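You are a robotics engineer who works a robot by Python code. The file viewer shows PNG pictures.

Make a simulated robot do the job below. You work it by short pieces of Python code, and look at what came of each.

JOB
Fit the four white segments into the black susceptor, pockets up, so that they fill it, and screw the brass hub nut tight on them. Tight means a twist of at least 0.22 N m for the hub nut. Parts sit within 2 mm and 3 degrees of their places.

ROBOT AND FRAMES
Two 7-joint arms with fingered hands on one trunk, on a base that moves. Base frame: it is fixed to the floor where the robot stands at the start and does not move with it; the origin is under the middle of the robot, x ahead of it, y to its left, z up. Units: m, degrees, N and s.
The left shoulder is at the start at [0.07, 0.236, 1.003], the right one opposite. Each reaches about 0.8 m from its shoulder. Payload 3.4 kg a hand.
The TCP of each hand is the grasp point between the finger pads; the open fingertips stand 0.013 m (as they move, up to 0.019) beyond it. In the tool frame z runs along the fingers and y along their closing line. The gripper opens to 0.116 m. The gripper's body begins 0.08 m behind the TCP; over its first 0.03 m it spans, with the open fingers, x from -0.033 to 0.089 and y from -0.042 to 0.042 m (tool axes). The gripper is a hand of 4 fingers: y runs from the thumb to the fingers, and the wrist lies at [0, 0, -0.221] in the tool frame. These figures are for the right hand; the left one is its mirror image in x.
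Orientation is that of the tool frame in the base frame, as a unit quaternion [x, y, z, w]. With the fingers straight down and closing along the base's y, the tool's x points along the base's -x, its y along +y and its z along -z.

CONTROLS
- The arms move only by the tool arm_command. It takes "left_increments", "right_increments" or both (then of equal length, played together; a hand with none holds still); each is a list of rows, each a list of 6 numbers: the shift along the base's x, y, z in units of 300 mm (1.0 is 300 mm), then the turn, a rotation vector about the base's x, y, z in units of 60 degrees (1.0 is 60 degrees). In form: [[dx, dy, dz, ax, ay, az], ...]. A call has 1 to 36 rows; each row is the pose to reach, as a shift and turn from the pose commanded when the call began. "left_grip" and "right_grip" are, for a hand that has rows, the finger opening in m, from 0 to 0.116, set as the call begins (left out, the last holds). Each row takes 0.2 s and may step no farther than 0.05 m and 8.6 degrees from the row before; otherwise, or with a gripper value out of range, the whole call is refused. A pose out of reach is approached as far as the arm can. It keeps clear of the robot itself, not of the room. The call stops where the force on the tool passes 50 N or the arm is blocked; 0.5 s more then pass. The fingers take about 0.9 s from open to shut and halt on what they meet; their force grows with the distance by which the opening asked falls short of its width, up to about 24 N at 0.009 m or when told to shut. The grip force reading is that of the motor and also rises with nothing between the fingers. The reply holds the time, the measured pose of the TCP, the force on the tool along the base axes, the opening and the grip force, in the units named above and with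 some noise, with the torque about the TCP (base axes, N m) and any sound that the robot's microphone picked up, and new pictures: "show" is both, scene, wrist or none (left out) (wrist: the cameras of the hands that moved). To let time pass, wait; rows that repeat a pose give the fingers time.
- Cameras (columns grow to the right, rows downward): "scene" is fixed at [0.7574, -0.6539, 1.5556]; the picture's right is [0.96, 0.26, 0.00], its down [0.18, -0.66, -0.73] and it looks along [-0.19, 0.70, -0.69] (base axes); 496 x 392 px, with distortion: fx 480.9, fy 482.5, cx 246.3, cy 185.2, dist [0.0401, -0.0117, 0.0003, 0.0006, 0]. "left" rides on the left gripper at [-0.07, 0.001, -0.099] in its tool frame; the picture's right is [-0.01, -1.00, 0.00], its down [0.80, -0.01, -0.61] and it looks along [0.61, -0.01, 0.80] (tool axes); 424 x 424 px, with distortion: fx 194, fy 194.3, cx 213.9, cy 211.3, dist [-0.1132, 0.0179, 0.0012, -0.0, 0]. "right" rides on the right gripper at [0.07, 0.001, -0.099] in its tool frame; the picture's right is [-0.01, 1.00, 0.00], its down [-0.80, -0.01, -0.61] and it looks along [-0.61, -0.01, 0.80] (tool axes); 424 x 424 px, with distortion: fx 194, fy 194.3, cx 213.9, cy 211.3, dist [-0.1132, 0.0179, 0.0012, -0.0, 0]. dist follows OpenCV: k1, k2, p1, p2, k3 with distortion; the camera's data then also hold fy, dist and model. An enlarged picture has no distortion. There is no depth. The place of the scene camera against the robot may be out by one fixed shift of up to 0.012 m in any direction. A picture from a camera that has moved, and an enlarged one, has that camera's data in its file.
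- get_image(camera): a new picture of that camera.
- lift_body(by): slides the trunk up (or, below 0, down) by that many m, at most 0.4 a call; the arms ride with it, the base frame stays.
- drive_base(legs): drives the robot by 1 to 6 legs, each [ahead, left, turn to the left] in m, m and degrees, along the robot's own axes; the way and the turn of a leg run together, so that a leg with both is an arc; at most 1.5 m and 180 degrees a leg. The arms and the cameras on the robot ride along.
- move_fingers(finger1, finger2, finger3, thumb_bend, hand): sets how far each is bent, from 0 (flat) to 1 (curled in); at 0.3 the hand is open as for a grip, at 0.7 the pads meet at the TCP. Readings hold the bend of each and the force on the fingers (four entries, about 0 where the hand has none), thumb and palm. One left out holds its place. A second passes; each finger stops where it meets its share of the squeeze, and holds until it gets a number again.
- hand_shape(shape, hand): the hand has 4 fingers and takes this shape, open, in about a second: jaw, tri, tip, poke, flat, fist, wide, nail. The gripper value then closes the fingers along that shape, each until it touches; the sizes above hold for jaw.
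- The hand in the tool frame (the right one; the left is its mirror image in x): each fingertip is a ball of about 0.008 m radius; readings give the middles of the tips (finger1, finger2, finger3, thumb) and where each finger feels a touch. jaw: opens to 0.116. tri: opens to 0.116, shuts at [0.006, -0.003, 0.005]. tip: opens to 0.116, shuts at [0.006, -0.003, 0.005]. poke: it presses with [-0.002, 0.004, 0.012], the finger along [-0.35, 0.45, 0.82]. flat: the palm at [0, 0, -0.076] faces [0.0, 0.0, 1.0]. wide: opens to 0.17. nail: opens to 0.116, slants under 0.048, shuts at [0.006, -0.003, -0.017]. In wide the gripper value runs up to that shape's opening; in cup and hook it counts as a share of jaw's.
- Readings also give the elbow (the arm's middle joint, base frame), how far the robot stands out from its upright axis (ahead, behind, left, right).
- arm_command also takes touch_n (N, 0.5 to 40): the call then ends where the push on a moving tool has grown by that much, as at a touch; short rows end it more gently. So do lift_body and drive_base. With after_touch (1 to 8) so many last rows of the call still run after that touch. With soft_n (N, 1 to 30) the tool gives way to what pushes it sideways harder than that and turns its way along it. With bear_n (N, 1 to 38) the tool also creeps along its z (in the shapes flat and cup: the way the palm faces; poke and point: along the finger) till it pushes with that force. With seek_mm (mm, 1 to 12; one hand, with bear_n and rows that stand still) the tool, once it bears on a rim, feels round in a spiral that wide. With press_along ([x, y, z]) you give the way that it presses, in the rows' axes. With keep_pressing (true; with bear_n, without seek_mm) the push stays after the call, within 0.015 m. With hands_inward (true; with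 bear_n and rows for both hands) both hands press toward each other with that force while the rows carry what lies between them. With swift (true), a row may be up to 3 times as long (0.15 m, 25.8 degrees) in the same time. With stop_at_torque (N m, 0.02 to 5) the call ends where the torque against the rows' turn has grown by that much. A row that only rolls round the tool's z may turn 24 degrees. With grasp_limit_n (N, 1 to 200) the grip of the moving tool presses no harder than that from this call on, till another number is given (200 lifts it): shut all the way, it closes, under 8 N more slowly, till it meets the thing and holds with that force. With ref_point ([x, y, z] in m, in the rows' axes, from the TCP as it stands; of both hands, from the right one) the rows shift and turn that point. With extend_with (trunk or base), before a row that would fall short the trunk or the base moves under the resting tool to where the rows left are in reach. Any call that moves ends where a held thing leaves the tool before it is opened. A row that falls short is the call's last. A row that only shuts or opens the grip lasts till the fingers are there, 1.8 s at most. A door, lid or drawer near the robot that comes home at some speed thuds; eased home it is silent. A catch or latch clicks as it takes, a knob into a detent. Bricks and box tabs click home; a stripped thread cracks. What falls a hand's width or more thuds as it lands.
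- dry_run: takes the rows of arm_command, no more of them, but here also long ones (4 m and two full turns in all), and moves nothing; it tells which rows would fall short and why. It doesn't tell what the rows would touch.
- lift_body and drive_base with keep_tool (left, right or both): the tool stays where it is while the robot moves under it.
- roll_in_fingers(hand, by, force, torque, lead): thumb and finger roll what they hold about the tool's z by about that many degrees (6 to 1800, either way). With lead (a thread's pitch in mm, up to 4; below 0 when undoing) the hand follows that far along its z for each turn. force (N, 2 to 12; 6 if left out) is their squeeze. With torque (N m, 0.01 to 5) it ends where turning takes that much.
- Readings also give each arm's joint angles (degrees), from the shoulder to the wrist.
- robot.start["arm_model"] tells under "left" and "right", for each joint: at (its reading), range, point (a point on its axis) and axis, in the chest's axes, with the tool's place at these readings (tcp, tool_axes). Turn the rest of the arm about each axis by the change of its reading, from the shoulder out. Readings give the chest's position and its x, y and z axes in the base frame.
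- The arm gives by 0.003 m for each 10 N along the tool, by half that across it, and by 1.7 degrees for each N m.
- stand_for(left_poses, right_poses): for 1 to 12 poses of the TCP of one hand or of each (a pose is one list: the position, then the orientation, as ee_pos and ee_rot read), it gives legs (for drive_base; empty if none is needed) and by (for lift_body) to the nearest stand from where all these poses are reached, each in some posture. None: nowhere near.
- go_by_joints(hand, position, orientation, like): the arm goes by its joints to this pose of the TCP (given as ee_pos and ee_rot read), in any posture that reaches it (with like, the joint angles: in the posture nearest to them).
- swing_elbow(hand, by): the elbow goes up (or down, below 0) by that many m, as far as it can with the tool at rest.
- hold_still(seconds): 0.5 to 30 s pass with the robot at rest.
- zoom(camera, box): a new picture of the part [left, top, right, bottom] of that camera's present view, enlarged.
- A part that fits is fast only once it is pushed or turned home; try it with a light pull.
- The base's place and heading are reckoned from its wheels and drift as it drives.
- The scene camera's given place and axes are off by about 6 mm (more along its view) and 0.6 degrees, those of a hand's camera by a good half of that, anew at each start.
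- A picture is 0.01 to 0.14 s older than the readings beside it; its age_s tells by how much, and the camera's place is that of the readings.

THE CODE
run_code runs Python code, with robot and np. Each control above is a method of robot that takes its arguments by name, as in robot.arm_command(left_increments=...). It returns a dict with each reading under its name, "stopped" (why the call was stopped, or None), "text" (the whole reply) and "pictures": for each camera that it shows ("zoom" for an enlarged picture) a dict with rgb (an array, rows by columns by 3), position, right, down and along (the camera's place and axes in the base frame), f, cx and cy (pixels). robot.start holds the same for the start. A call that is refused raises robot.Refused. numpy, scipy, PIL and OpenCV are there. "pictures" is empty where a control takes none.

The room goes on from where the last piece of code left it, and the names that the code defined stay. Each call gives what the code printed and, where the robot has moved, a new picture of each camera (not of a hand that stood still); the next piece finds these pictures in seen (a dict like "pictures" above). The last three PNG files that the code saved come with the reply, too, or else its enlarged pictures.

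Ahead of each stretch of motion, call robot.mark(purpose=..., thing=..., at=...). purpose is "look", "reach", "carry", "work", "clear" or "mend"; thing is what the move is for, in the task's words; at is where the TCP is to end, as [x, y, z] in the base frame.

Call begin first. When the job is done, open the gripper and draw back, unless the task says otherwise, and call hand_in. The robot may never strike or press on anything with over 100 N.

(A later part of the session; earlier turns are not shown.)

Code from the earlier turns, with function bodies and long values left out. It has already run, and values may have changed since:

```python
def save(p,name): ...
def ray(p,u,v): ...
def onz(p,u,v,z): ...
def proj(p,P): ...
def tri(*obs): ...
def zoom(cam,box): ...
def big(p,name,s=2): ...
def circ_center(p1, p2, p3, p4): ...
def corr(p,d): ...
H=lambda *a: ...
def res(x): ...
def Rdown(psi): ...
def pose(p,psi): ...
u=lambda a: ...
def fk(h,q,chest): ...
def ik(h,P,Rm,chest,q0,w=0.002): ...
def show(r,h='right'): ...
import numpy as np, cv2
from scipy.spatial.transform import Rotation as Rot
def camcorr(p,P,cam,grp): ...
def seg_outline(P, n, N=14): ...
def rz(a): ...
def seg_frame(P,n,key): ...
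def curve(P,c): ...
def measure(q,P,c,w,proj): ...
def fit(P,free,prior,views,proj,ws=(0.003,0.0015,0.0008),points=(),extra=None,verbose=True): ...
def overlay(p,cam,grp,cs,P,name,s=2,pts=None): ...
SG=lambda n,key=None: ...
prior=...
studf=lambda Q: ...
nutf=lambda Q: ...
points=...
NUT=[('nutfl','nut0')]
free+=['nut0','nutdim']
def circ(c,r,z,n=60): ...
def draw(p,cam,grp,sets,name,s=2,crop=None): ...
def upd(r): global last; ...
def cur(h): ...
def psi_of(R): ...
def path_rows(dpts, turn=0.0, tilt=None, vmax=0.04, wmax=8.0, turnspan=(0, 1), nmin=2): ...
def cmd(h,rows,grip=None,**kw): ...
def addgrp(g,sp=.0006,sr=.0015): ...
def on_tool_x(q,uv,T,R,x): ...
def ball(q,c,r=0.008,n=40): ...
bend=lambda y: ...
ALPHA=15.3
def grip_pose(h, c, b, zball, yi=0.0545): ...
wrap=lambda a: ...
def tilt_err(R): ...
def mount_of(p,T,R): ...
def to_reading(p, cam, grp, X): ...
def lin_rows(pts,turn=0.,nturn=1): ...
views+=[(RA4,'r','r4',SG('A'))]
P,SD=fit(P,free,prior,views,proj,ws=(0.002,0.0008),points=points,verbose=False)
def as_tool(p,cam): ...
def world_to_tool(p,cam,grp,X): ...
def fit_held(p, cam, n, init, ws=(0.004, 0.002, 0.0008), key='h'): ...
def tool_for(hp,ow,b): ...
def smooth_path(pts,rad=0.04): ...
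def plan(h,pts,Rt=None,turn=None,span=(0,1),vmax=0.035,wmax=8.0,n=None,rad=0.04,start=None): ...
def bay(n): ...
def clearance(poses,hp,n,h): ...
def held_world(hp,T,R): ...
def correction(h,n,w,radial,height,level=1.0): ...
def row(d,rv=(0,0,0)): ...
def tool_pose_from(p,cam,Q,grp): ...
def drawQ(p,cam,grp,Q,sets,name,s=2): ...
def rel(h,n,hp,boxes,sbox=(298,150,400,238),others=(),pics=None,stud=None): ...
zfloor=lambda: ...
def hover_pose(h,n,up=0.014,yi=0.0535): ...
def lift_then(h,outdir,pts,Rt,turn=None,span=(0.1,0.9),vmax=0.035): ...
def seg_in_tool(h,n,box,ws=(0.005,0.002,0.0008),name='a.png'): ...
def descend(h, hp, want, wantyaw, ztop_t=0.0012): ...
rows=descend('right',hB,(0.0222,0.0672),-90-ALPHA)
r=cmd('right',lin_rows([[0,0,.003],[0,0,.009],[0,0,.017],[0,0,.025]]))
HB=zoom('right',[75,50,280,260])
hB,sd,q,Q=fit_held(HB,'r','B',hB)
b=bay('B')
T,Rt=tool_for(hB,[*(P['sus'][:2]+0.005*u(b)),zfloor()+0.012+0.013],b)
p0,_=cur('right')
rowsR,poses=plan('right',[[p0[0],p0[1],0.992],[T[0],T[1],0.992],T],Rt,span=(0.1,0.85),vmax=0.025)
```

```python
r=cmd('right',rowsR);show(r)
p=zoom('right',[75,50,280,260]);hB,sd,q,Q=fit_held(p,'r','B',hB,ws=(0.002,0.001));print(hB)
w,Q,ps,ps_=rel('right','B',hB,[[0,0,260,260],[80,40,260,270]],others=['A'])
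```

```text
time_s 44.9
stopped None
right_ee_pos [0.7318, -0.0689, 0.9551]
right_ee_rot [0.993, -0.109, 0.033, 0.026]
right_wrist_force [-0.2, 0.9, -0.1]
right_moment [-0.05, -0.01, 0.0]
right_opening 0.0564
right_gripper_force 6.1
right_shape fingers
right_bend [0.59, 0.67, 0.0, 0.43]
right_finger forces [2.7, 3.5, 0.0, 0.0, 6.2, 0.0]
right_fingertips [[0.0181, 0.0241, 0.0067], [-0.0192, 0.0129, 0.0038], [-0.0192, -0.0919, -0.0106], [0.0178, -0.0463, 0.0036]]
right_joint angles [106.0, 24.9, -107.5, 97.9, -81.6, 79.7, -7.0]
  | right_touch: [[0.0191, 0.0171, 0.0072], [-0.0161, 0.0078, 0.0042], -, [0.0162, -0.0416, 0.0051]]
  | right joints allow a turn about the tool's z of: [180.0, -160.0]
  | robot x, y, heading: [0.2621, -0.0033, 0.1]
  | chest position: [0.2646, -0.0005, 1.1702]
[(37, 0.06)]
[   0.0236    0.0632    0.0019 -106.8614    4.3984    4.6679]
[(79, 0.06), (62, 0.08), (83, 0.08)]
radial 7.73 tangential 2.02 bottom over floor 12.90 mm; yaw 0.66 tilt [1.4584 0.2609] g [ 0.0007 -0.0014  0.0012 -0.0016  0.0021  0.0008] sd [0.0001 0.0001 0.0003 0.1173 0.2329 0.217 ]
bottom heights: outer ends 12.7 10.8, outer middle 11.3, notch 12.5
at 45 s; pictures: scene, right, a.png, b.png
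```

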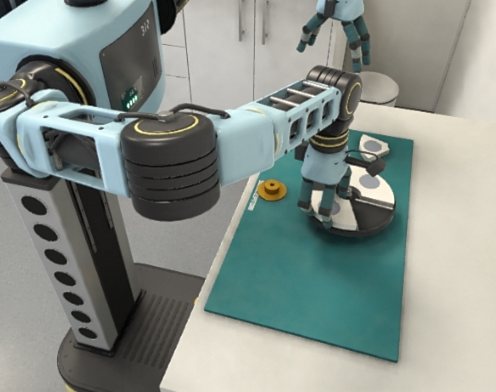

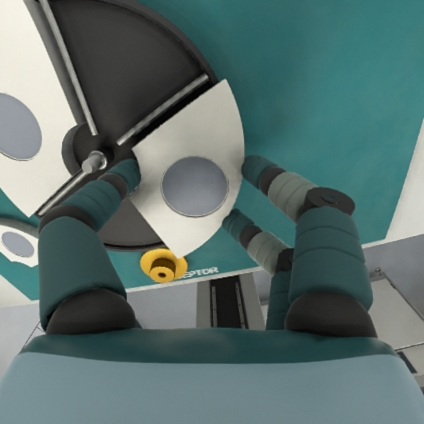

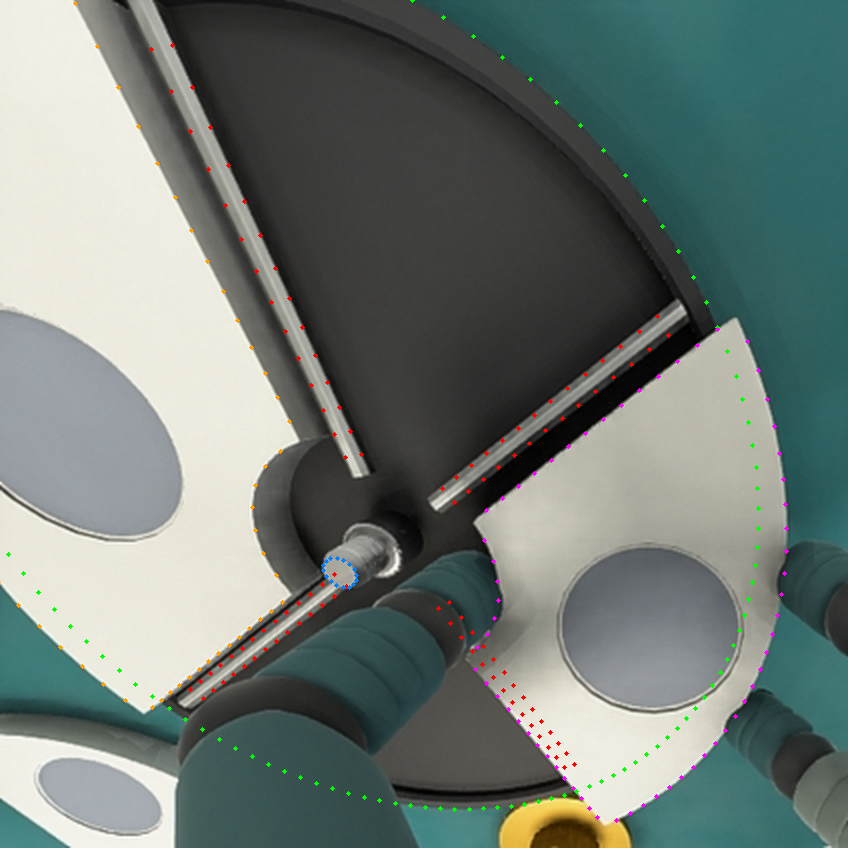

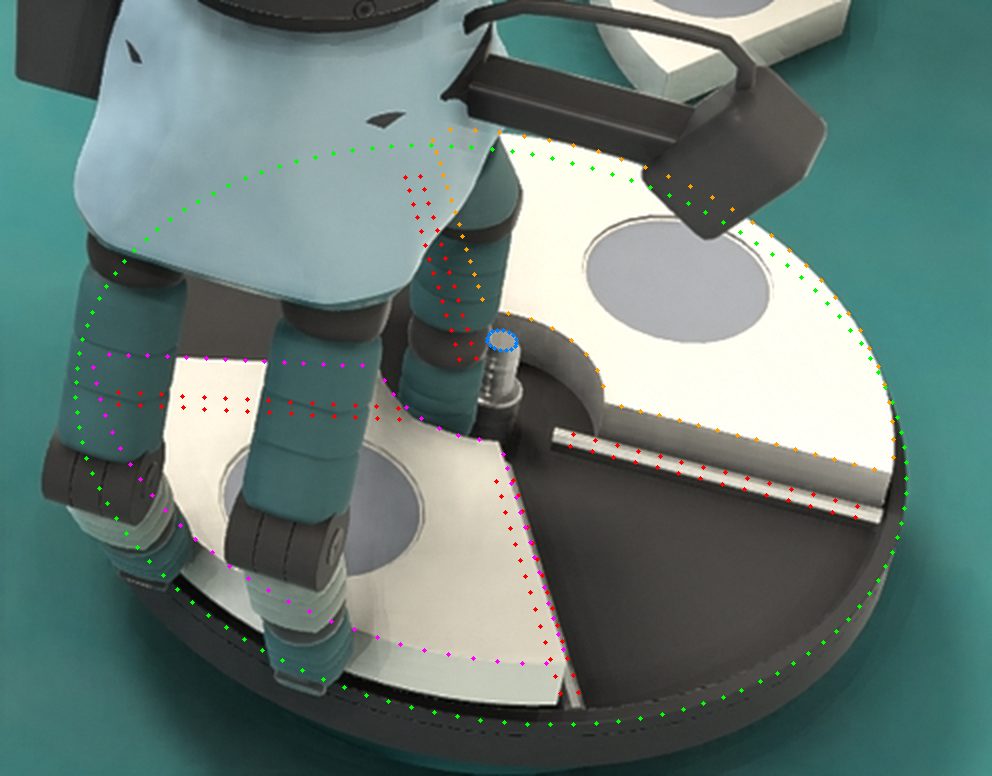

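```python
def correction(h,n,w,radial,height,pitch=0.):
    T,R=cur(h);b=bay(n);o,Rw=seg_frame({'k':w},None,'k')
    Rd=Rot.from_rotvec(np.radians(pitch)*np.array([*u(b+90),0]))*Rot.from_matrix(rz(b))
    dR=Rd*Rot.from_matrix(Rw).inv()
    od=np.array([*(P['sus'][:2]+radial*u(b)),zfloor()+0.012+height])
    return od+dR.apply(T-o)-T,dR.as_rotvec()
d,rv=correction('right','B',w,0.0008,0.0070,1.2);print(d,np.degrees(rv))
r=cmd('right',[row(d*f,rv*f) for f in(0.3,0.6,0.85,1)],touch_n=3);show(r)
p=zoom('right',[75,50,280,260]);hB,sd,q,Q=fit_held(p,'r','B',hB,ws=(0.002,0.001));print(hB)
w,Q,ps,ps_=rel('right','B',hB,[[0,0,260,260],[80,40,260,270]],others=['A'])
big(zoom('right',[65,125,145,205]),'c.png')
```

```text
[ 0.0011  0.0075 -0.0061] [-0.418  -0.8477 -0.6671]
time_s 46.1
stopped None
right_ee_pos [0.7332, -0.0618, 0.9479]
right_ee_rot [0.992, -0.114, 0.042, 0.028]
right_wrist_force [-1.3, 0.8, -0.6]
right_moment [0.01, 0.04, 0.01]
right_opening 0.0564
right_gripper_force 6.4
right_shape fingers
right_bend [0.59, 0.67, 0.0, 0.43]
right_finger forces [2.7, 3.5, 0.0, 0.0, 6.2, 0.0]
right_fingertips [[0.0181, 0.0241, 0.0067], [-0.0192, 0.0129, 0.0038], [-0.0192, -0.0919, -0.0106], [0.0178, -0.0463, 0.0036]]
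right_joint angles [105.5, 23.2, -107.9, 97.3, -82.8, 79.0, -5.1]
  | right_touch: [[0.0189, 0.017, 0.0071], [-0.0157, 0.0079, 0.0048], -, [0.016, -0.0417, 0.0052]]
  | right joints allow a turn about the tool's z of: [180.0, -160.0]
  | robot x, y, heading: [0.2621, -0.0033, 0.1]
  | chest position: [0.2646, -0.0004, 1.1702]
[(39, 0.09)]
[   0.0237    0.0632    0.0019 -106.8832    4.4175    4.6764]
[(86, 0.06), (71, 0.07), (85, 0.07)]
radial 0.46 tangential -0.50 bottom over floor 6.79 mm; yaw 0.08 tilt [ 1.0934 -0.5181] g [ 0.0015 -0.0031 -0.0003 -0.002   0.0016 -0.0008] sd [0.0001 0.0001 0.0003 0.1175 0.2298 0.2239]
bottom heights: outer ends 5.7 5.5, outer middle 5.1, notch 6.3
at 46 s; pictures: scene, right, a.png, b.png, c.png
```

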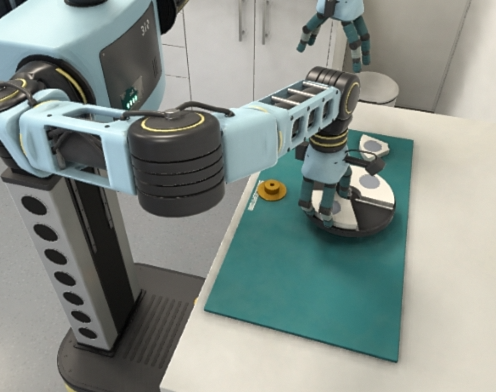

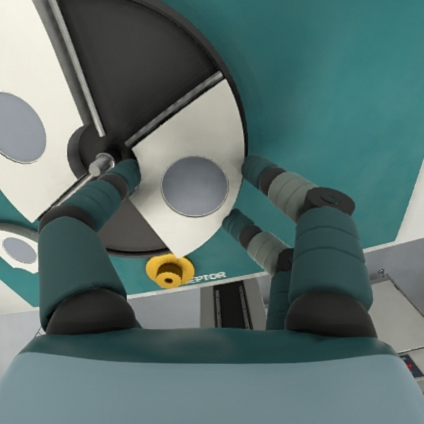

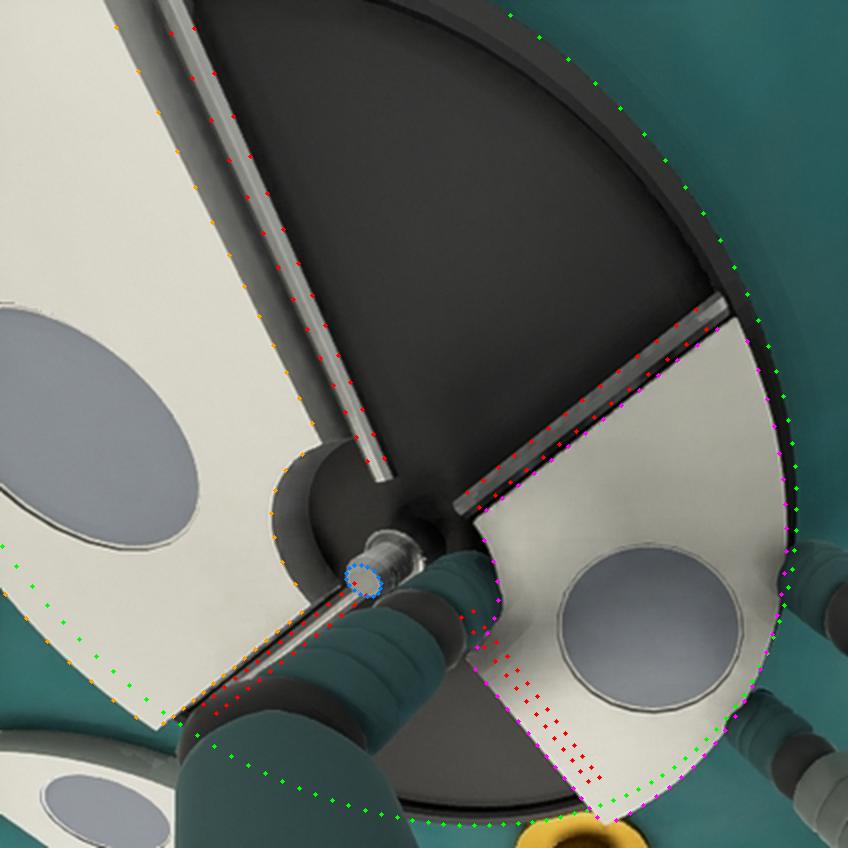

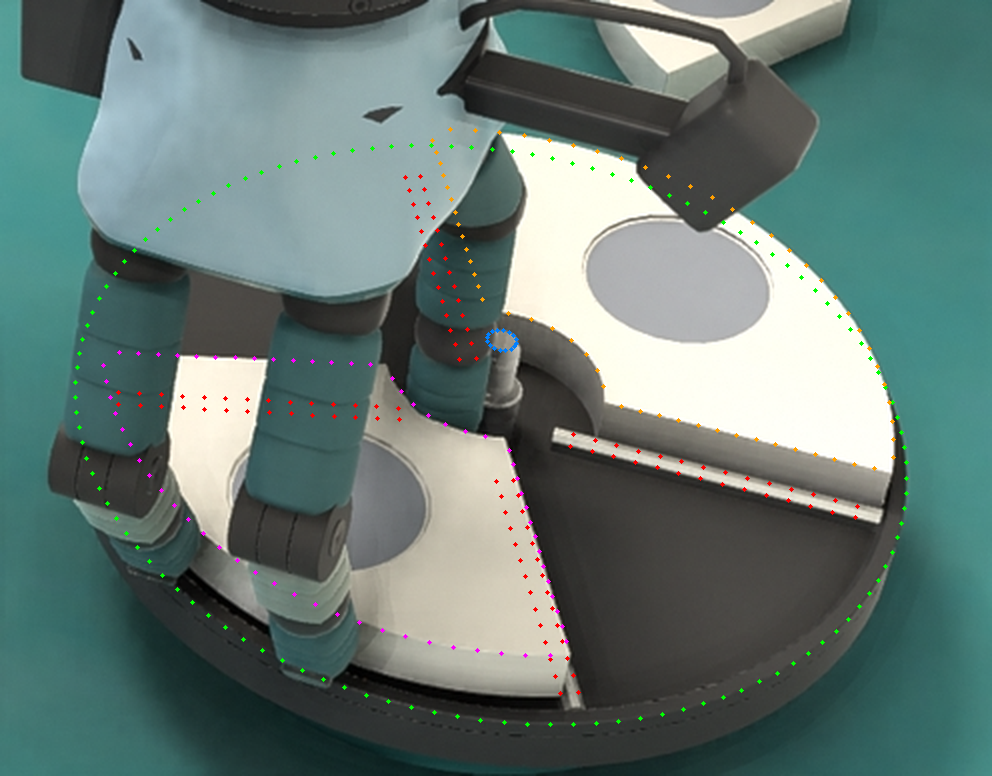

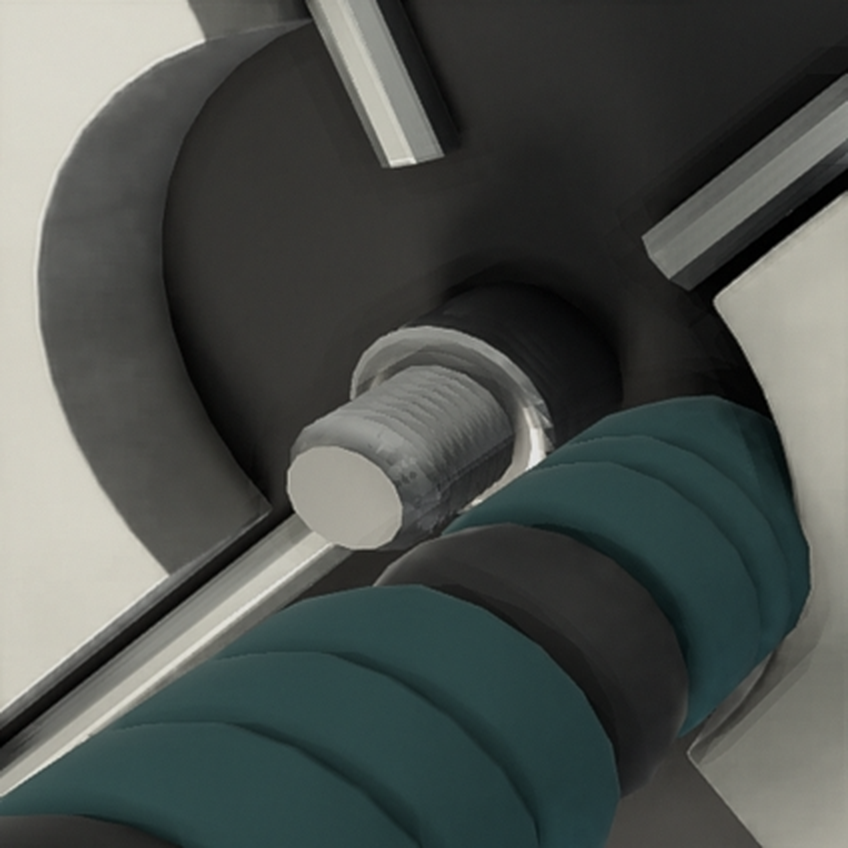

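```python
d,rv=correction('right','B',w,0.0006,-0.0005,1.2);print(d,np.degrees(rv))
N=8
r=cmd('right',[row([d[0],d[1],d[2]*(i+1)/N],rv) for i in range(N)],touch_n=3);show(r)
p=zoom('right',[75,50,280,260]);hB,sd,q,Q=fit_held(p,'r','B',hB,ws=(0.002,0.001));print(hB)
w,Q,ps,ps_=rel('right','B',hB,[[0,0,260,260],[80,40,260,270]],others=['A'])
```

```text
[ 0.0003 -0.0003 -0.0073] [-0.0541 -0.0816 -0.0825]
time_s 48.1
stopped stopped in row 8 (right hand): the force on the tool changed by as much as was asked; the commanded pose now lies on the row's line, as far along as the tool got
right_ee_pos [0.7325, -0.0624, 0.9451]
right_ee_rot [0.992, -0.114, 0.042, 0.028]
right_wrist_force [-0.2, -0.7, 0.4]
right_moment [-0.04, 0.08, -0.01]
right_opening 0.0563
right_gripper_force 5.5
right_shape fingers
right_bend [0.59, 0.67, 0.0, 0.41]
right_finger forces [2.6, 4.0, 0.1, 0.0, 4.5, 0.0]
right_fingertips [[0.0192, 0.0229, 0.0079], [-0.0192, 0.0129, 0.0038], [-0.0192, -0.0919, -0.0106], [0.0192, -0.0478, 0.005]]
right_joint angles [105.1, 23.1, -108.1, 97.3, -83.2, 78.7, -5.1]
  | right_touch: [[0.0192, 0.0168, 0.0066], [-0.0173, 0.0089, 0.0065], -, [0.0172, -0.042, 0.005]]
  | right joints allow a turn about the tool's z of: [180.0, -160.0]
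  | robot x, y, heading: [0.2621, -0.0034, 0.1]
  | chest position: [0.2644, -0.0006, 1.1702]
  | stopped in row 8 (right hand): the force on the tool changed by as much as was asked; the commanded pose now lies on the row's line, as far along as the tool got
[(54, 0.07)]
[   0.0244    0.064     0.0006 -107.095     3.4103    5.1012]
[(98, 0.1), (90, 0.11), (77, 0.1)]
radial -0.34 tangential -0.04 bottom over floor 1.48 mm; yaw -0.04 tilt [ 0.4271 -0.0991] g [ 0.002  -0.0007  0.0003  0.0002  0.003   0.0019] sd [0.0001 0.0001 0.0003 0.117  0.2277 0.2094]
bottom heights: outer ends 1.2 0.9, outer middle 0.9, notch 1.3
at 48 s; pictures: scene, right, a.png, b.png
```

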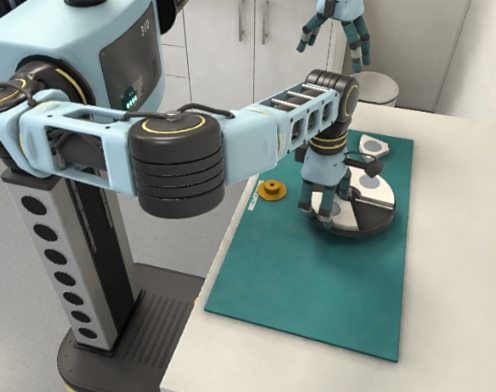

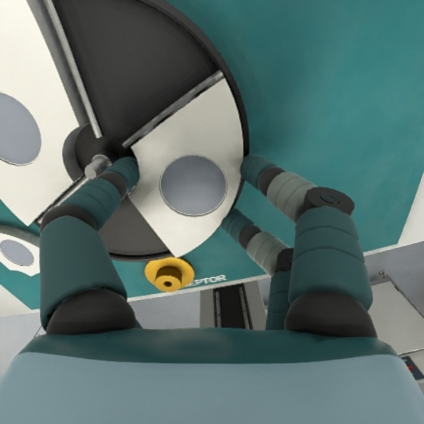

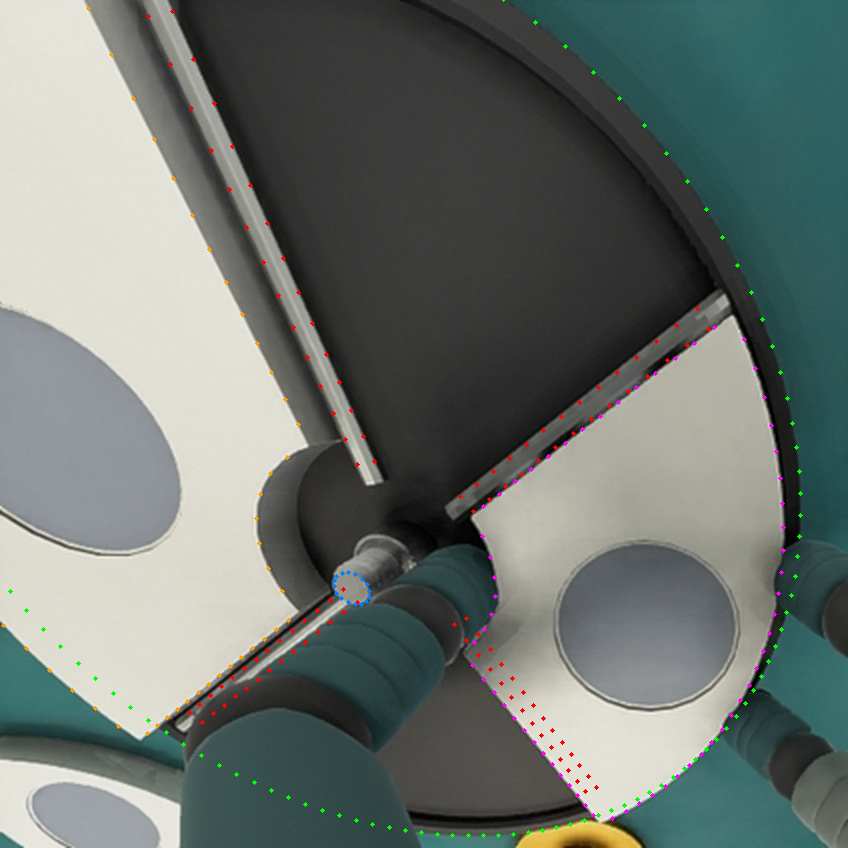

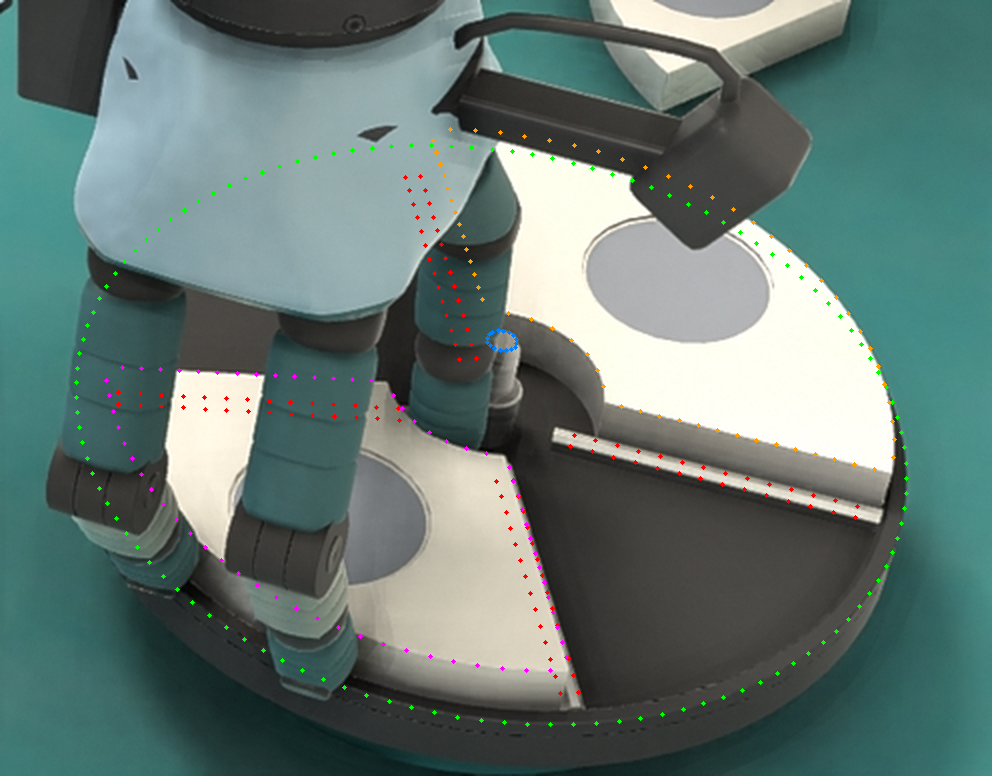

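```python
robot.mark(purpose='clear',thing='white segment (98 degrees)',at=[0.732,-0.062,0.99])
r=upd(robot.move_fingers(hand='right',thumb_bend=0.418,finger1=0.555,finger2=0.635));show(r)
p=zoom('right',[75,50,280,260]);hB2,sd,q,Q=fit_held(p,'r','B',hB,ws=(0.003,0.001));print(hB2)
w,Q,ps,ps_=rel('right','B',hB2,[[0,0,260,260],[80,40,260,270]],others=['A'])
```

```text
time_s 49.3
stopped None
right_ee_pos [0.733, -0.0629, 0.945]
right_ee_rot [0.992, -0.115, 0.044, 0.028]
right_wrist_force [-0.6, -4.0, 1.3]
right_moment [0.02, 0.01, -0.1]
right_opening 0.0629
right_gripper_force 1.9
right_shape fingers
right_bend [0.56, 0.64, 0.0, 0.39]
right_finger forces [0.0, 0.0, 0.1, 0.0, 3.7, 0.0]
right_fingertips [[0.0192, 0.0281, 0.0071], [-0.0187, 0.0169, 0.0042], [-0.0192, -0.0919, -0.0106], [0.0189, -0.0505, 0.0051]]
right_joint angles [105.1, 23.2, -108.1, 97.4, -83.2, 78.6, -4.9]
  | right_touch: [-, -, -, [0.0223, -0.0562, 0.0059]]
  | robot x, y, heading: [0.2621, -0.0034, 0.1]
  | chest position: [0.2632, -0.0018, 1.1711]
[(59, 0.05)]
[   0.0238    0.0645   -0.001  -106.5476    2.8669    5.2783]
[(103, 0.06), (95, 0.07), (81, 0.06)]
radial 0.36 tangential -0.39 bottom over floor 0.08 mm; yaw 0.21 tilt [-0.0001  0.0707] g [ 0.0009 -0.0009  0.0003 -0.0024  0.0004  0.0005] sd [0.0001 0.0001 0.0002 0.1103 0.2052 0.191 ]
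bottom heights: outer ends 0.2 0.1, outer middle 0.1, notch 0.1
at 49 s; pictures: scene, right, a.png, b.png
```

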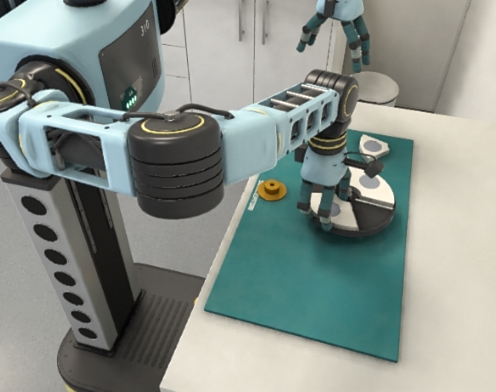

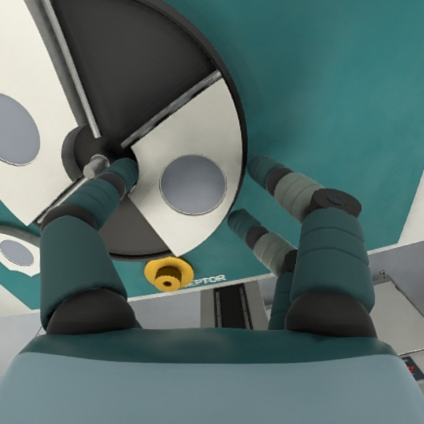

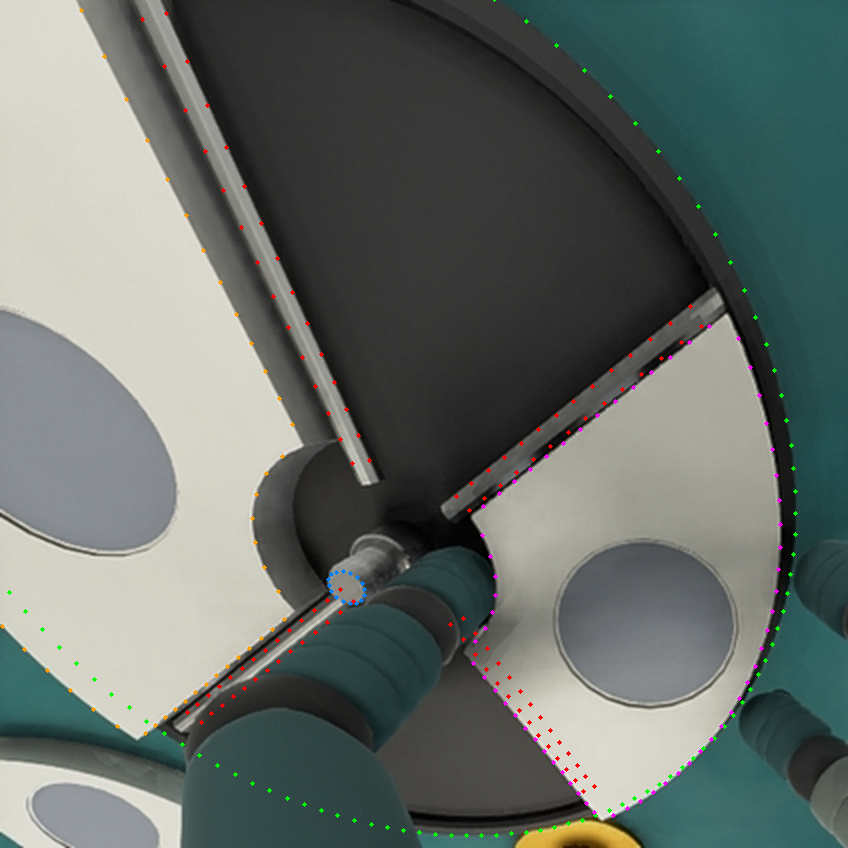

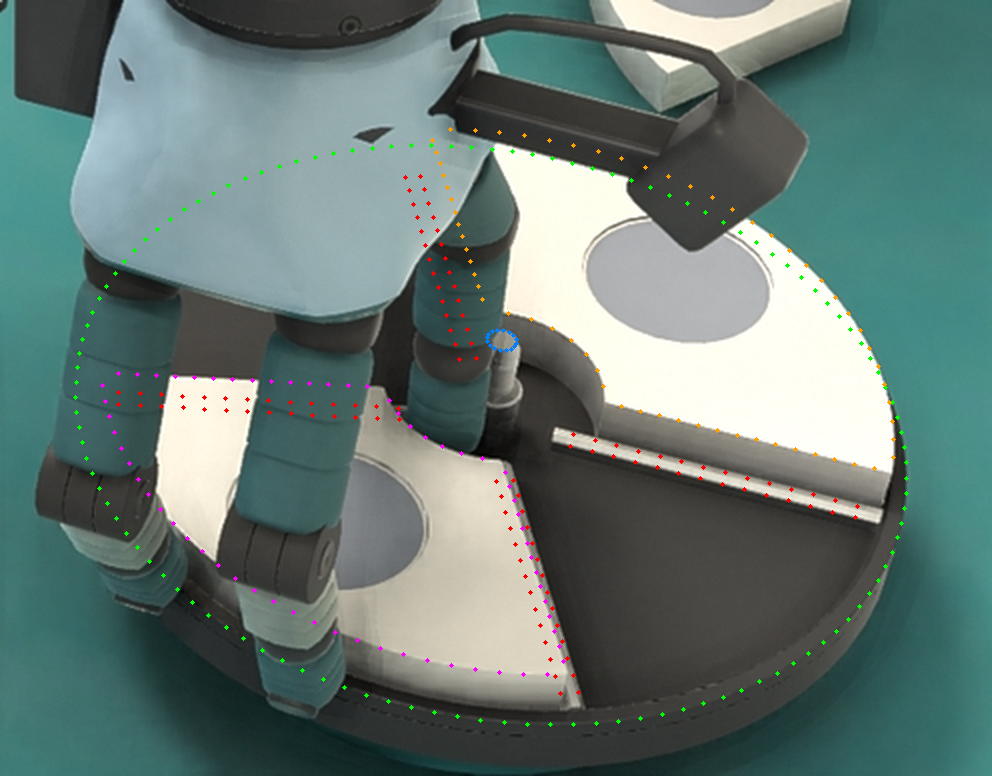

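```python
P['fB']=w.copy()
# refine the left camera's mount from the view it has now
LC2=zoom('left',[212,145,282,215]);LD2=zoom('left',[270,110,342,182]);LN2=zoom('left',[195,217,265,287])
views+=[(LC2,'l','l2',SG('C')),(LD2,'l','l2',SG('D')),(LN2,'l','l2',NUT)];addgrp('l2',.001,.002)
Pn,SD=fit(P,free,prior,views,proj,ws=(0.004,0.0015,0.0008),points=points,verbose=False)
print({k:(Pn[k]-P[k]).round(4) for k in('sus','sC','sD','cam_l','cam_r','cam_s','ribs')},Pn['g_l2'])
# keep the susceptor frame; take over only the left mount and the two far segments
Pn,SD=fit(P,['cam_l','g_l1','g_l2','sC','sD'],prior,views,proj,ws=(0.004,0.0015,0.0008),points=points,verbose=False)
P=Pn;print(P['cam_l'],P['sC'],P['sD'],P['g_l2'])
T,psi=hover_pose('left','C',yi=0.0540);print(T,psi)
robot.mark(purpose='reach',thing='white segment (82 degrees)',at=[float(T[0]),float(T[1]),0.903])
r=upd(robot.move_fingers(hand='left',finger1=0.365,thumb_bend=0.586,finger3=0.659,finger2=0.0))
p0,R0_=cur('right');o=np.array([*(0.001*u(bay('B'))),0])
pre=[o*0.7+[0,0,0.002],o+[0,0,0.007],o+[0,0,0.016]]
rowsR,poses=plan('right',[np.array([*(p0+o)[:2],1.0]),[0.62,-0.17,1.03]],Rdown(257),span=(0.3,1),start=(p0+pre[-1],R0_),rad=0.025,vmax=0.03)
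rowsR=[row(x) for x in pre]+[[float(v) for v in np.array(r_)+np.r_[pre[-1]/0.3,0,0,0]] for r_ in rowsR]
rowsL,_=plan('left',[[T[0],T[1],0.98],T],Rdown(psi),span=(0,0.7),n=len(rowsR))
print(len(rowsR),robot.dry_run(right_increments=rowsR,left_increments=rowsL)['text'])
r=upd(robot.arm_command(right_increments=rowsR,left_increments=rowsL,grasp_limit_n=10));show(r,'left')
hC,p=seg_in_tool('left','C',[140,60,340,260])
```

```text
{'sus': array([ 0.0001, -0.0003, -0.0001]), 'sC': array([ 0.0002, -0.0004,  0.0016]), 'sD': array([ 0.0002, -0.0005, -0.0576]), 'cam_l': array([ 0.0005, -0.0002, -0.0005, -0.0011, -0.0001,  0.0001]), 'cam_r': array([-0.0002, -0.0002,  0.0002, -0.0001, -0.0001,  0.0002]), 'cam_s': array([-0.0001,  0.0004,  0.0005,  0.0001,  0.0003,  0.0002]), 'ribs': array([-0.0192, -0.0173, -0.0062, -0.0159])} [ 0.0003  0.0006  0.0016 -0.0015  0.      0.0003]
[ 0.0025  0.0011 -0.001  -0.     -0.0009 -0.0027] [  0.663    0.1994 -38.2831] [   0.8572    0.2081 -167.2421] [ 0.0004  0.0009  0.0016 -0.0012 -0.      0.0004]
[0.7163 0.1521 0.9288] 157.0169049881277
12 every row is in reach
left fingertips at the last pose, as now bent (base frame): [[0.671, 0.192, 0.924], [0.624, 0.171, 0.941], [0.73, 0.126, 0.921], [0.747, 0.16, 0.924]]
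right fingertips at the last pose, as now bent (base frame): [[0.632, -0.203, 1.023], [0.598, -0.183, 1.026], [0.623, -0.077, 1.041], [0.65, -0.128, 1.024]]
time_s 54.6
stopped None
left_ee_pos [0.7176, 0.1512, 0.9282]
left_ee_rot [-0.552, 0.834, 0.0, 0.0]
left_wrist_force [-0.1, -0.5, 0.3]
left_moment [-0.01, -0.01, 0.01]
left_opening 0.0676
left_gripper_force 0.1
left_shape fingers
left_bend [0.36, 0.0, 0.65, 0.58]
left_finger forces [0.1, 0.0, 0.0, 0.0, 0.1, 0.0]
left_fingertips [[-0.0182, 0.0579, 0.0049], [0.0195, 0.0947, -0.0132], [0.0192, -0.0145, 0.0054], [-0.0195, -0.0251, 0.0051]]
left_joint angles [116.9, 36.7, -125.7, 106.2, -73.5, 66.9, 36.3]
  | left joints allow a turn about the tool's z of: [210.0, -140.0]
  | right joints allow a turn about the tool's z of: [180.0, -170.0]
  | robot x, y, heading: [0.2621, -0.0033, 0.1]
  | chest position: [0.2652, -0.0028, 1.1716]
[(45, 0.05)]
expected [-0.023  -0.0691 -0.0264 74.7181  0.      0.    ] found [-0.0235 -0.0689 -0.0284 74.6738 -0.0508  0.0691]
tip radii [0.0122 0.0501 0.0937 0.0941]
at 55 s; pictures: scene, right, left, a.png
```

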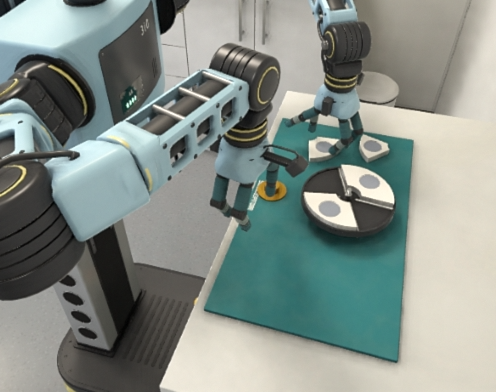

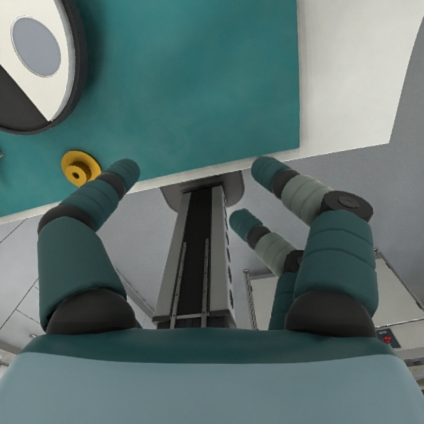

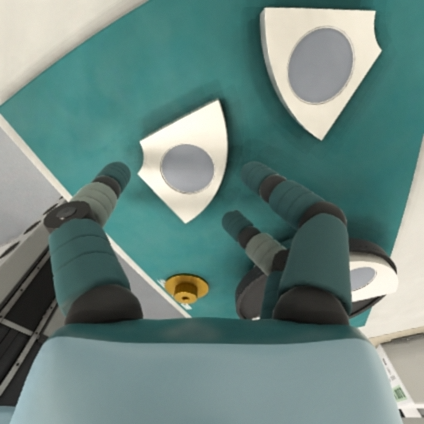

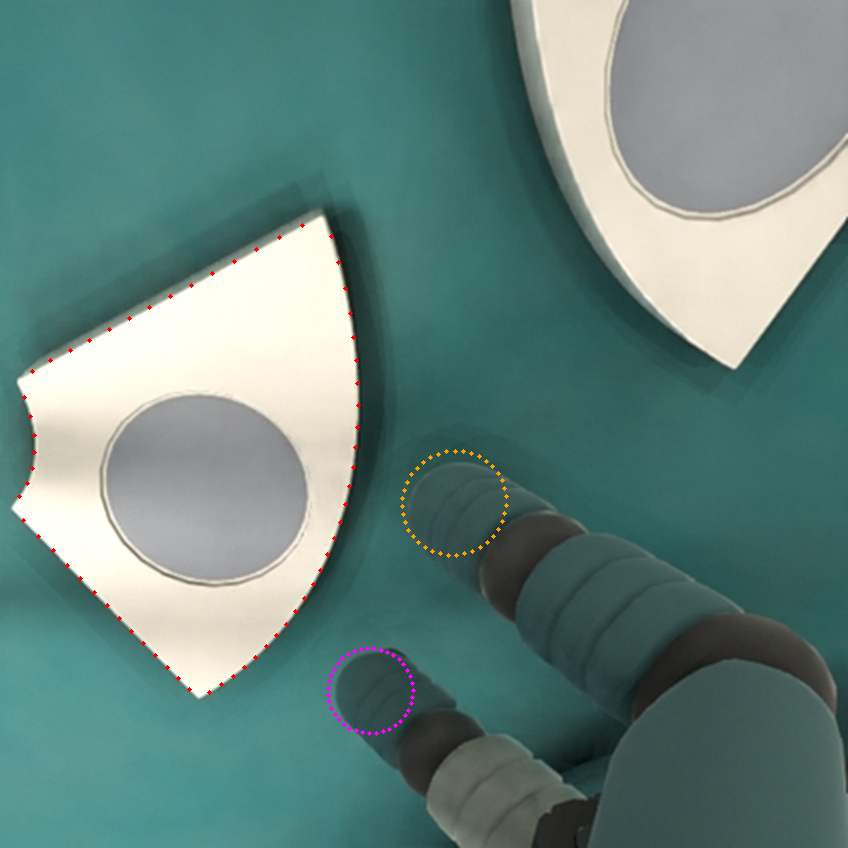

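```python
rows=descend('left',hC,(-0.0228,-0.0690),90-ALPHA,ztop_t=0.0002)
rows.append([*rows[-1][:2],rows[-1][2]+0.0009/0.3,*rows[-1][3:]])
r=cmd('left',rows,touch_n=2.0,after_touch=1);show(r,'left')
hC,p=seg_in_tool('left','C',[75,50,280,255])
```

```text
d [ 0.0003  0.0006 -0.0286] [ 0.      0.     -0.0262]
time_s 57.7
stopped None
left_ee_pos [0.7175, 0.1528, 0.9014]
left_ee_rot [-0.552, 0.834, 0.0, 0.0]
left_wrist_force [-0.2, 0.7, 0.1]
left_moment [-0.01, -0.03, 0.03]
left_opening 0.068
left_gripper_force 0.3
left_shape fingers
left_bend [0.36, 0.0, 0.65, 0.58]
left_finger forces [0.1, 0.0, 0.7, 0.1, 0.1, 0.0]
left_fingertips [[-0.0182, 0.0579, 0.0049], [0.0195, 0.0947, -0.0132], [0.0192, -0.0145, 0.0054], [-0.0195, -0.0251, 0.0051]]
left_joint angles [111.9, 37.2, -124.6, 105.6, -77.9, 65.7, 37.5]
  | left_touch: [-, -, [0.018, -0.016, 0.0137], -]
  | left joints allow a turn about the tool's z of: [210.0, -140.0]
  | a touch in row 10; it went on from row 13
  | robot x, y, heading: [0.2621, -0.0033, 0.1]
  | chest position: [0.2635, -0.0018, 1.1721]
[(59, 0.08)]
expected [-0.0216 -0.0684  0.0004 74.7181  0.      0.    ] found [-0.0214 -0.0684 -0.0015 74.6497 -0.1479  0.0917]
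tip radii [0.011  0.0486 0.0923 0.0935]
at 58 s; pictures: scene, left, a.png
```

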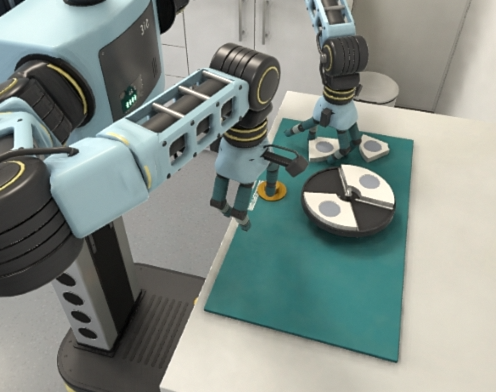

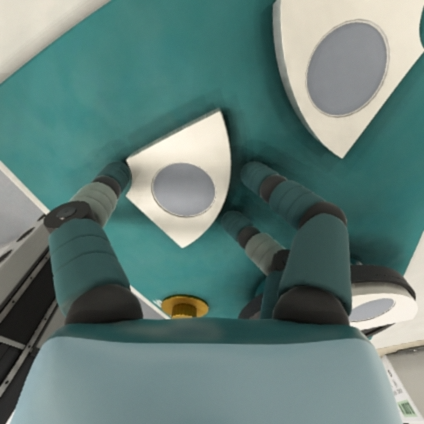

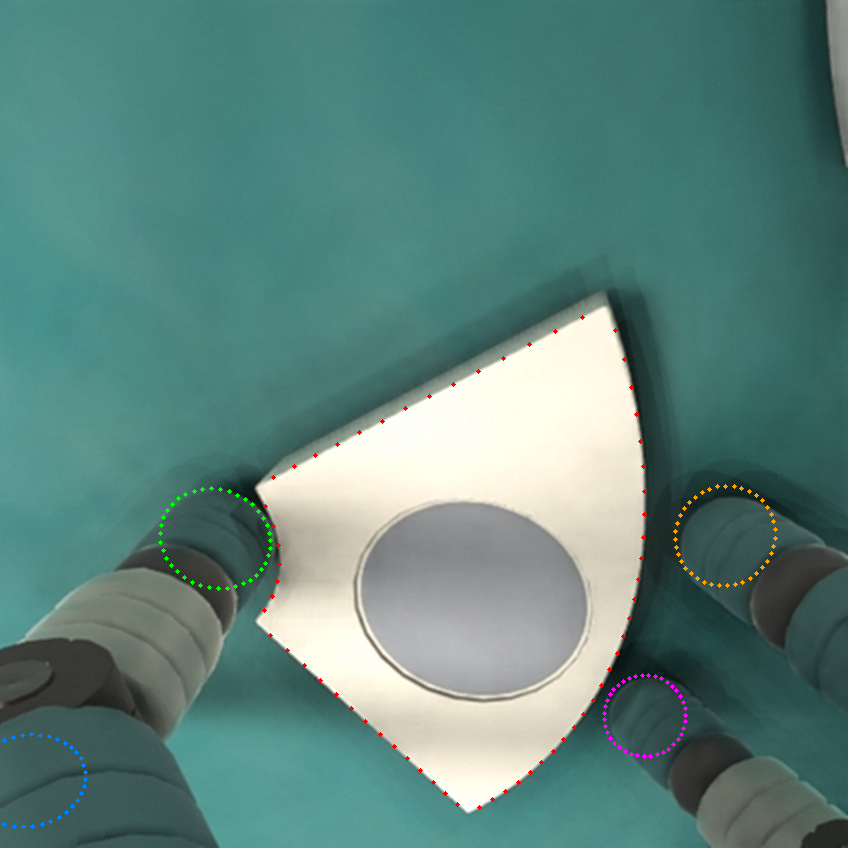

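```python
T,R=cur('left');d=R.apply([hC[0]+0.0226,0,-0.0007]);print(d)
r=cmd('left',[row(d)])
r=upd(robot.move_fingers(hand='left',finger1=0.41,thumb_bend=0.72,finger3=0.76));show(r,'left')
ff=r['left_finger forces'];assert min(ff[0],ff[2],ff[4])>0.7
robot.mark(purpose='carry',thing='white segment (82 degrees)',at=[0.71,0.005,0.944])
r=cmd('left',lin_rows([[0,0,.003],[0,0,.009],[0,0,.017],[0,0,.025]]));show(r,'left')
p=zoom('left',[75,50,280,260]);hC,sd,q,Q=fit_held(p,'l','C',hC);print(hC)
overlay(q,'l',None,SG('C','h')[:1],Q,'a.png')
```

```text
[-0.0005 -0.0011  0.0007]
time_s 59.7
stopped None
left_ee_pos [0.7165, 0.1513, 0.9031]
left_ee_rot [-0.552, 0.834, 0.001, 0.001]
left_wrist_force [0.4, -0.5, 0.0]
left_moment [-0.02, -0.01, -0.04]
left_opening 0.0563
left_gripper_force 5.1
left_shape fingers
left_bend [0.36, 0.0, 0.74, 0.67]
left_finger forces [5.1, 0.1, 2.2, 0.1, 3.3, 0.1]
left_fingertips [[-0.0191, 0.0583, 0.0027], [0.0195, 0.0947, -0.0132], [0.0194, -0.0035, -0.0002], [-0.0189, -0.0139, 0.0045]]
left_joint angles [112.0, 37.1, -124.6, 105.9, -78.0, 65.7, 37.8]
  | left_touch: [[-0.0163, 0.0526, 0.0021], -, [0.0146, 0.0041, 0.0008], [-0.0197, -0.0083, 0.0059]]
  | robot x, y, heading: [0.2621, -0.0033, 0.1]
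  | chest position: [0.2638, -0.002, 1.1721]
time_s 61.0
stopped None
left_ee_pos [0.7175, 0.1511, 0.9286]
left_ee_rot [-0.552, 0.834, 0.0, 0.0]
left_wrist_force [0.3, -0.2, -0.3]
left_moment [-0.02, -0.05, 0.01]
left_opening 0.0563
left_gripper_force 5.1
left_shape fingers
left_bend [0.35, 0.0, 0.74, 0.67]
left_finger forces [5.3, 0.1, 2.5, 0.1, 2.7, 0.0]
left_fingertips [[-0.0191, 0.0583, 0.0027], [0.0195, 0.0947, -0.0132], [0.0195, -0.002, -0.0001], [-0.0191, -0.0129, 0.0052]]
left_joint angles [114.5, 38.2, -122.8, 106.5, -75.8, 68.8, 37.1]
  | left_touch: [[-0.0174, 0.0533, 0.0016], -, [0.0147, 0.0031, 0.0004], [-0.0197, -0.0067, 0.0052]]
  | left joints allow a turn about the tool's z of: [210.0, -140.0]
  | robot x, y, heading: [0.2621, -0.0033, 0.1]
  | chest position: [0.2637, -0.0019, 1.1721]
[(41, 0.07)]
[-0.0237 -0.0724 -0.0016 73.894  -0.6744 -2.3743]
at 61 s; pictures: scene, left, a.png
```

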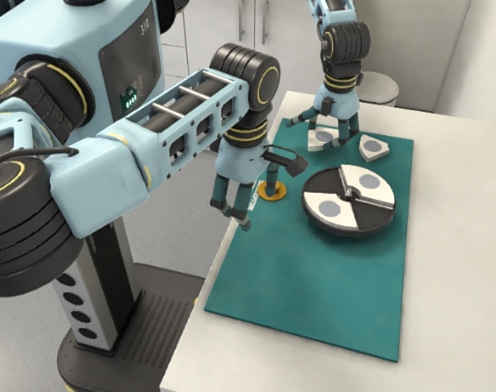

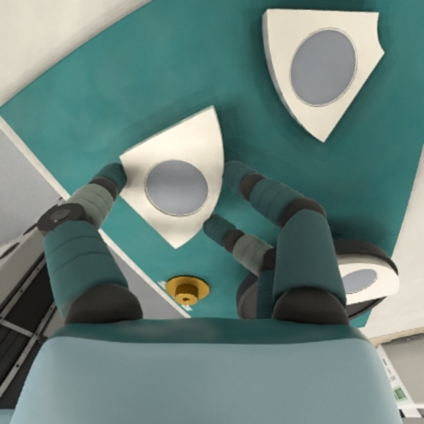

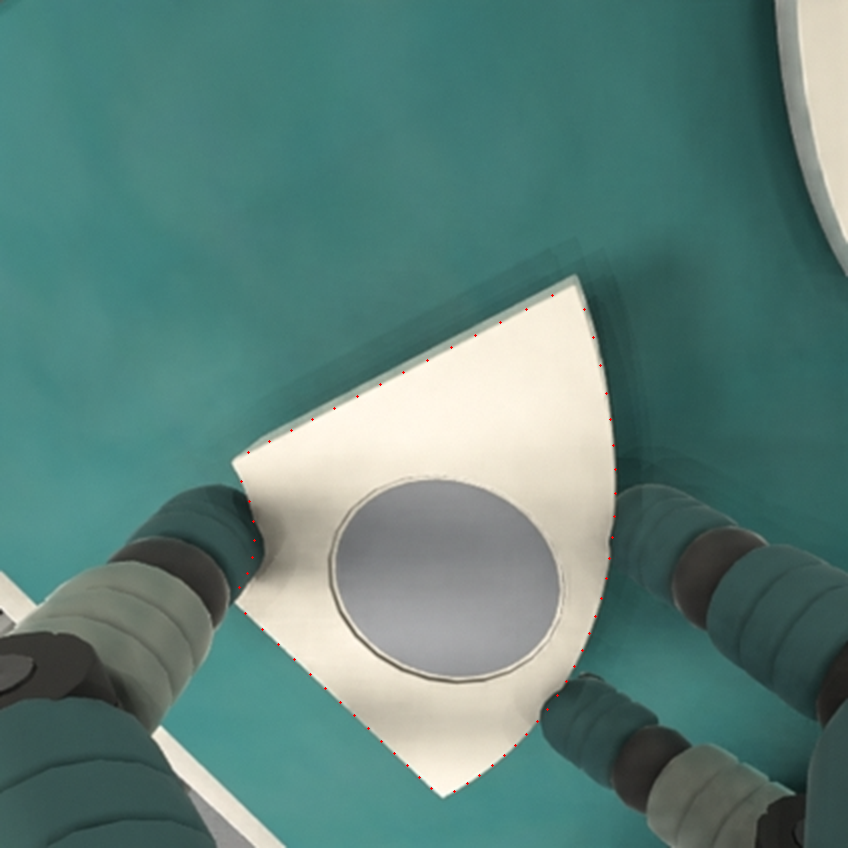

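```python
b=bay('C');T,Rt=tool_for(hC,[*(P['sus'][:2]+0.005*u(b)),zfloor()+0.012+0.017],b);print(b,T,psi_of(Rt),np.degrees(tilt_err(Rt)))
p0,_=cur('left')
rowsL,poses=plan('left',[[p0[0],p0[1],0.992],[T[0],T[1],0.992],T],Rt,turn=-171,span=(0.08,0.82),vmax=0.025)
print(len(rowsL),clearance(poses,hC,'C','left'))
t=robot.dry_run(left_increments=rowsL)['text'];print(t)
```

```text
149.89919976280615 [0.7024 0.0353 0.9602] -14.0087781809831 [ 2.1401 -1.2282  0.    ]
26 [(-11, 152), (0, 153), (7, 155), (13, 157), (19, 158), (25, 159), (31, 153), (36, 147), (40, 140), (43, 133), (46, 126), (47, 114), (47, 102), (48, 90), (48, 79), (48, 70), (48, 63), (48, 57), (48, 55), (48, 53), (47, 47), (46, 38), (45, 32), (39, 24), (22, 20), (16, 20)]
every row is in reach
left fingertips at the last pose, as now bent (base frame): [[0.753, 0.003, 0.956], [0.799, 0.032, 0.971], [0.704, 0.055, 0.958], [0.684, 0.02, 0.955]]
at 61 s; pictures: scene
```

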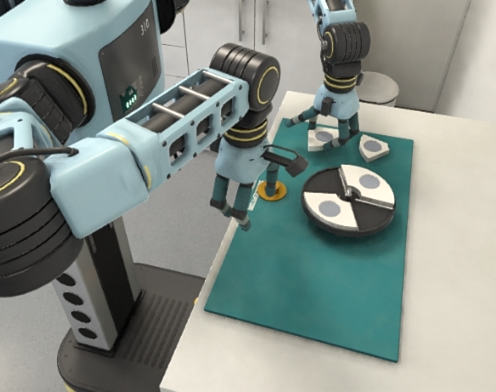

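```python
r=cmd('left',rowsL);show(r,'left')
p=zoom('left',[75,50,280,260]);hC,sd,q,Q=fit_held(p,'l','C',hC,ws=(0.002,0.001));print(hC)
w,Q,ps,ps_=rel('left','C',hC,[[0,0,260,260],[80,40,260,270]],others=['A','B'])
```

```text
time_s 66.7
stopped None
left_ee_pos [0.7004, 0.0357, 0.9597]
left_ee_rot [0.787, 0.617, -0.021, 0.006]
left_wrist_force [-0.1, 0.6, -0.8]
left_moment [0.0, 0.02, -0.04]
left_opening 0.0563
left_gripper_force 5.1
left_shape fingers
left_bend [0.35, 0.0, 0.74, 0.67]
left_finger forces [5.3, 0.1, 2.6, 0.0, 2.6, 0.1]
left_fingertips [[-0.0191, 0.0583, 0.0027], [0.0195, 0.0947, -0.0132], [0.0195, -0.002, -0.0001], [-0.0191, -0.0129, 0.0052]]
left_joint angles [103.6, 24.0, -103.8, 98.8, -76.9, 78.6, -122.0]
  | left_touch: [[-0.0169, 0.0532, 0.0014], -, [0.0147, 0.0028, -0.0003], [-0.0191, -0.0072, 0.0051]]
  | left joints allow a turn about the tool's z of: [50.0, -320.0]
  | robot x, y, heading: [0.2621, -0.0033, 0.1]
  | chest position: [0.264, -0.0003, 1.1722]
[(23, 0.06)]
[-0.0238 -0.0725 -0.0022 74.0028  0.5255 -2.2414]
[(101, 0.09), (66, 0.1), (164, 0.17)]
radial 4.01 tangential 0.59 bottom over floor 17.44 mm; yaw 0.21 tilt [0.3056 1.0142] g [ 0.0021 -0.0012  0.0018 -0.0003 -0.0016 -0.0002] sd [0.0001 0.0003 0.0004 0.1549 0.1677 0.4076]
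bottom heights: outer ends 18.4 18.8, outer middle 18.9, notch 17.8
at 67 s; pictures: scene, left, a.png, b.png
```

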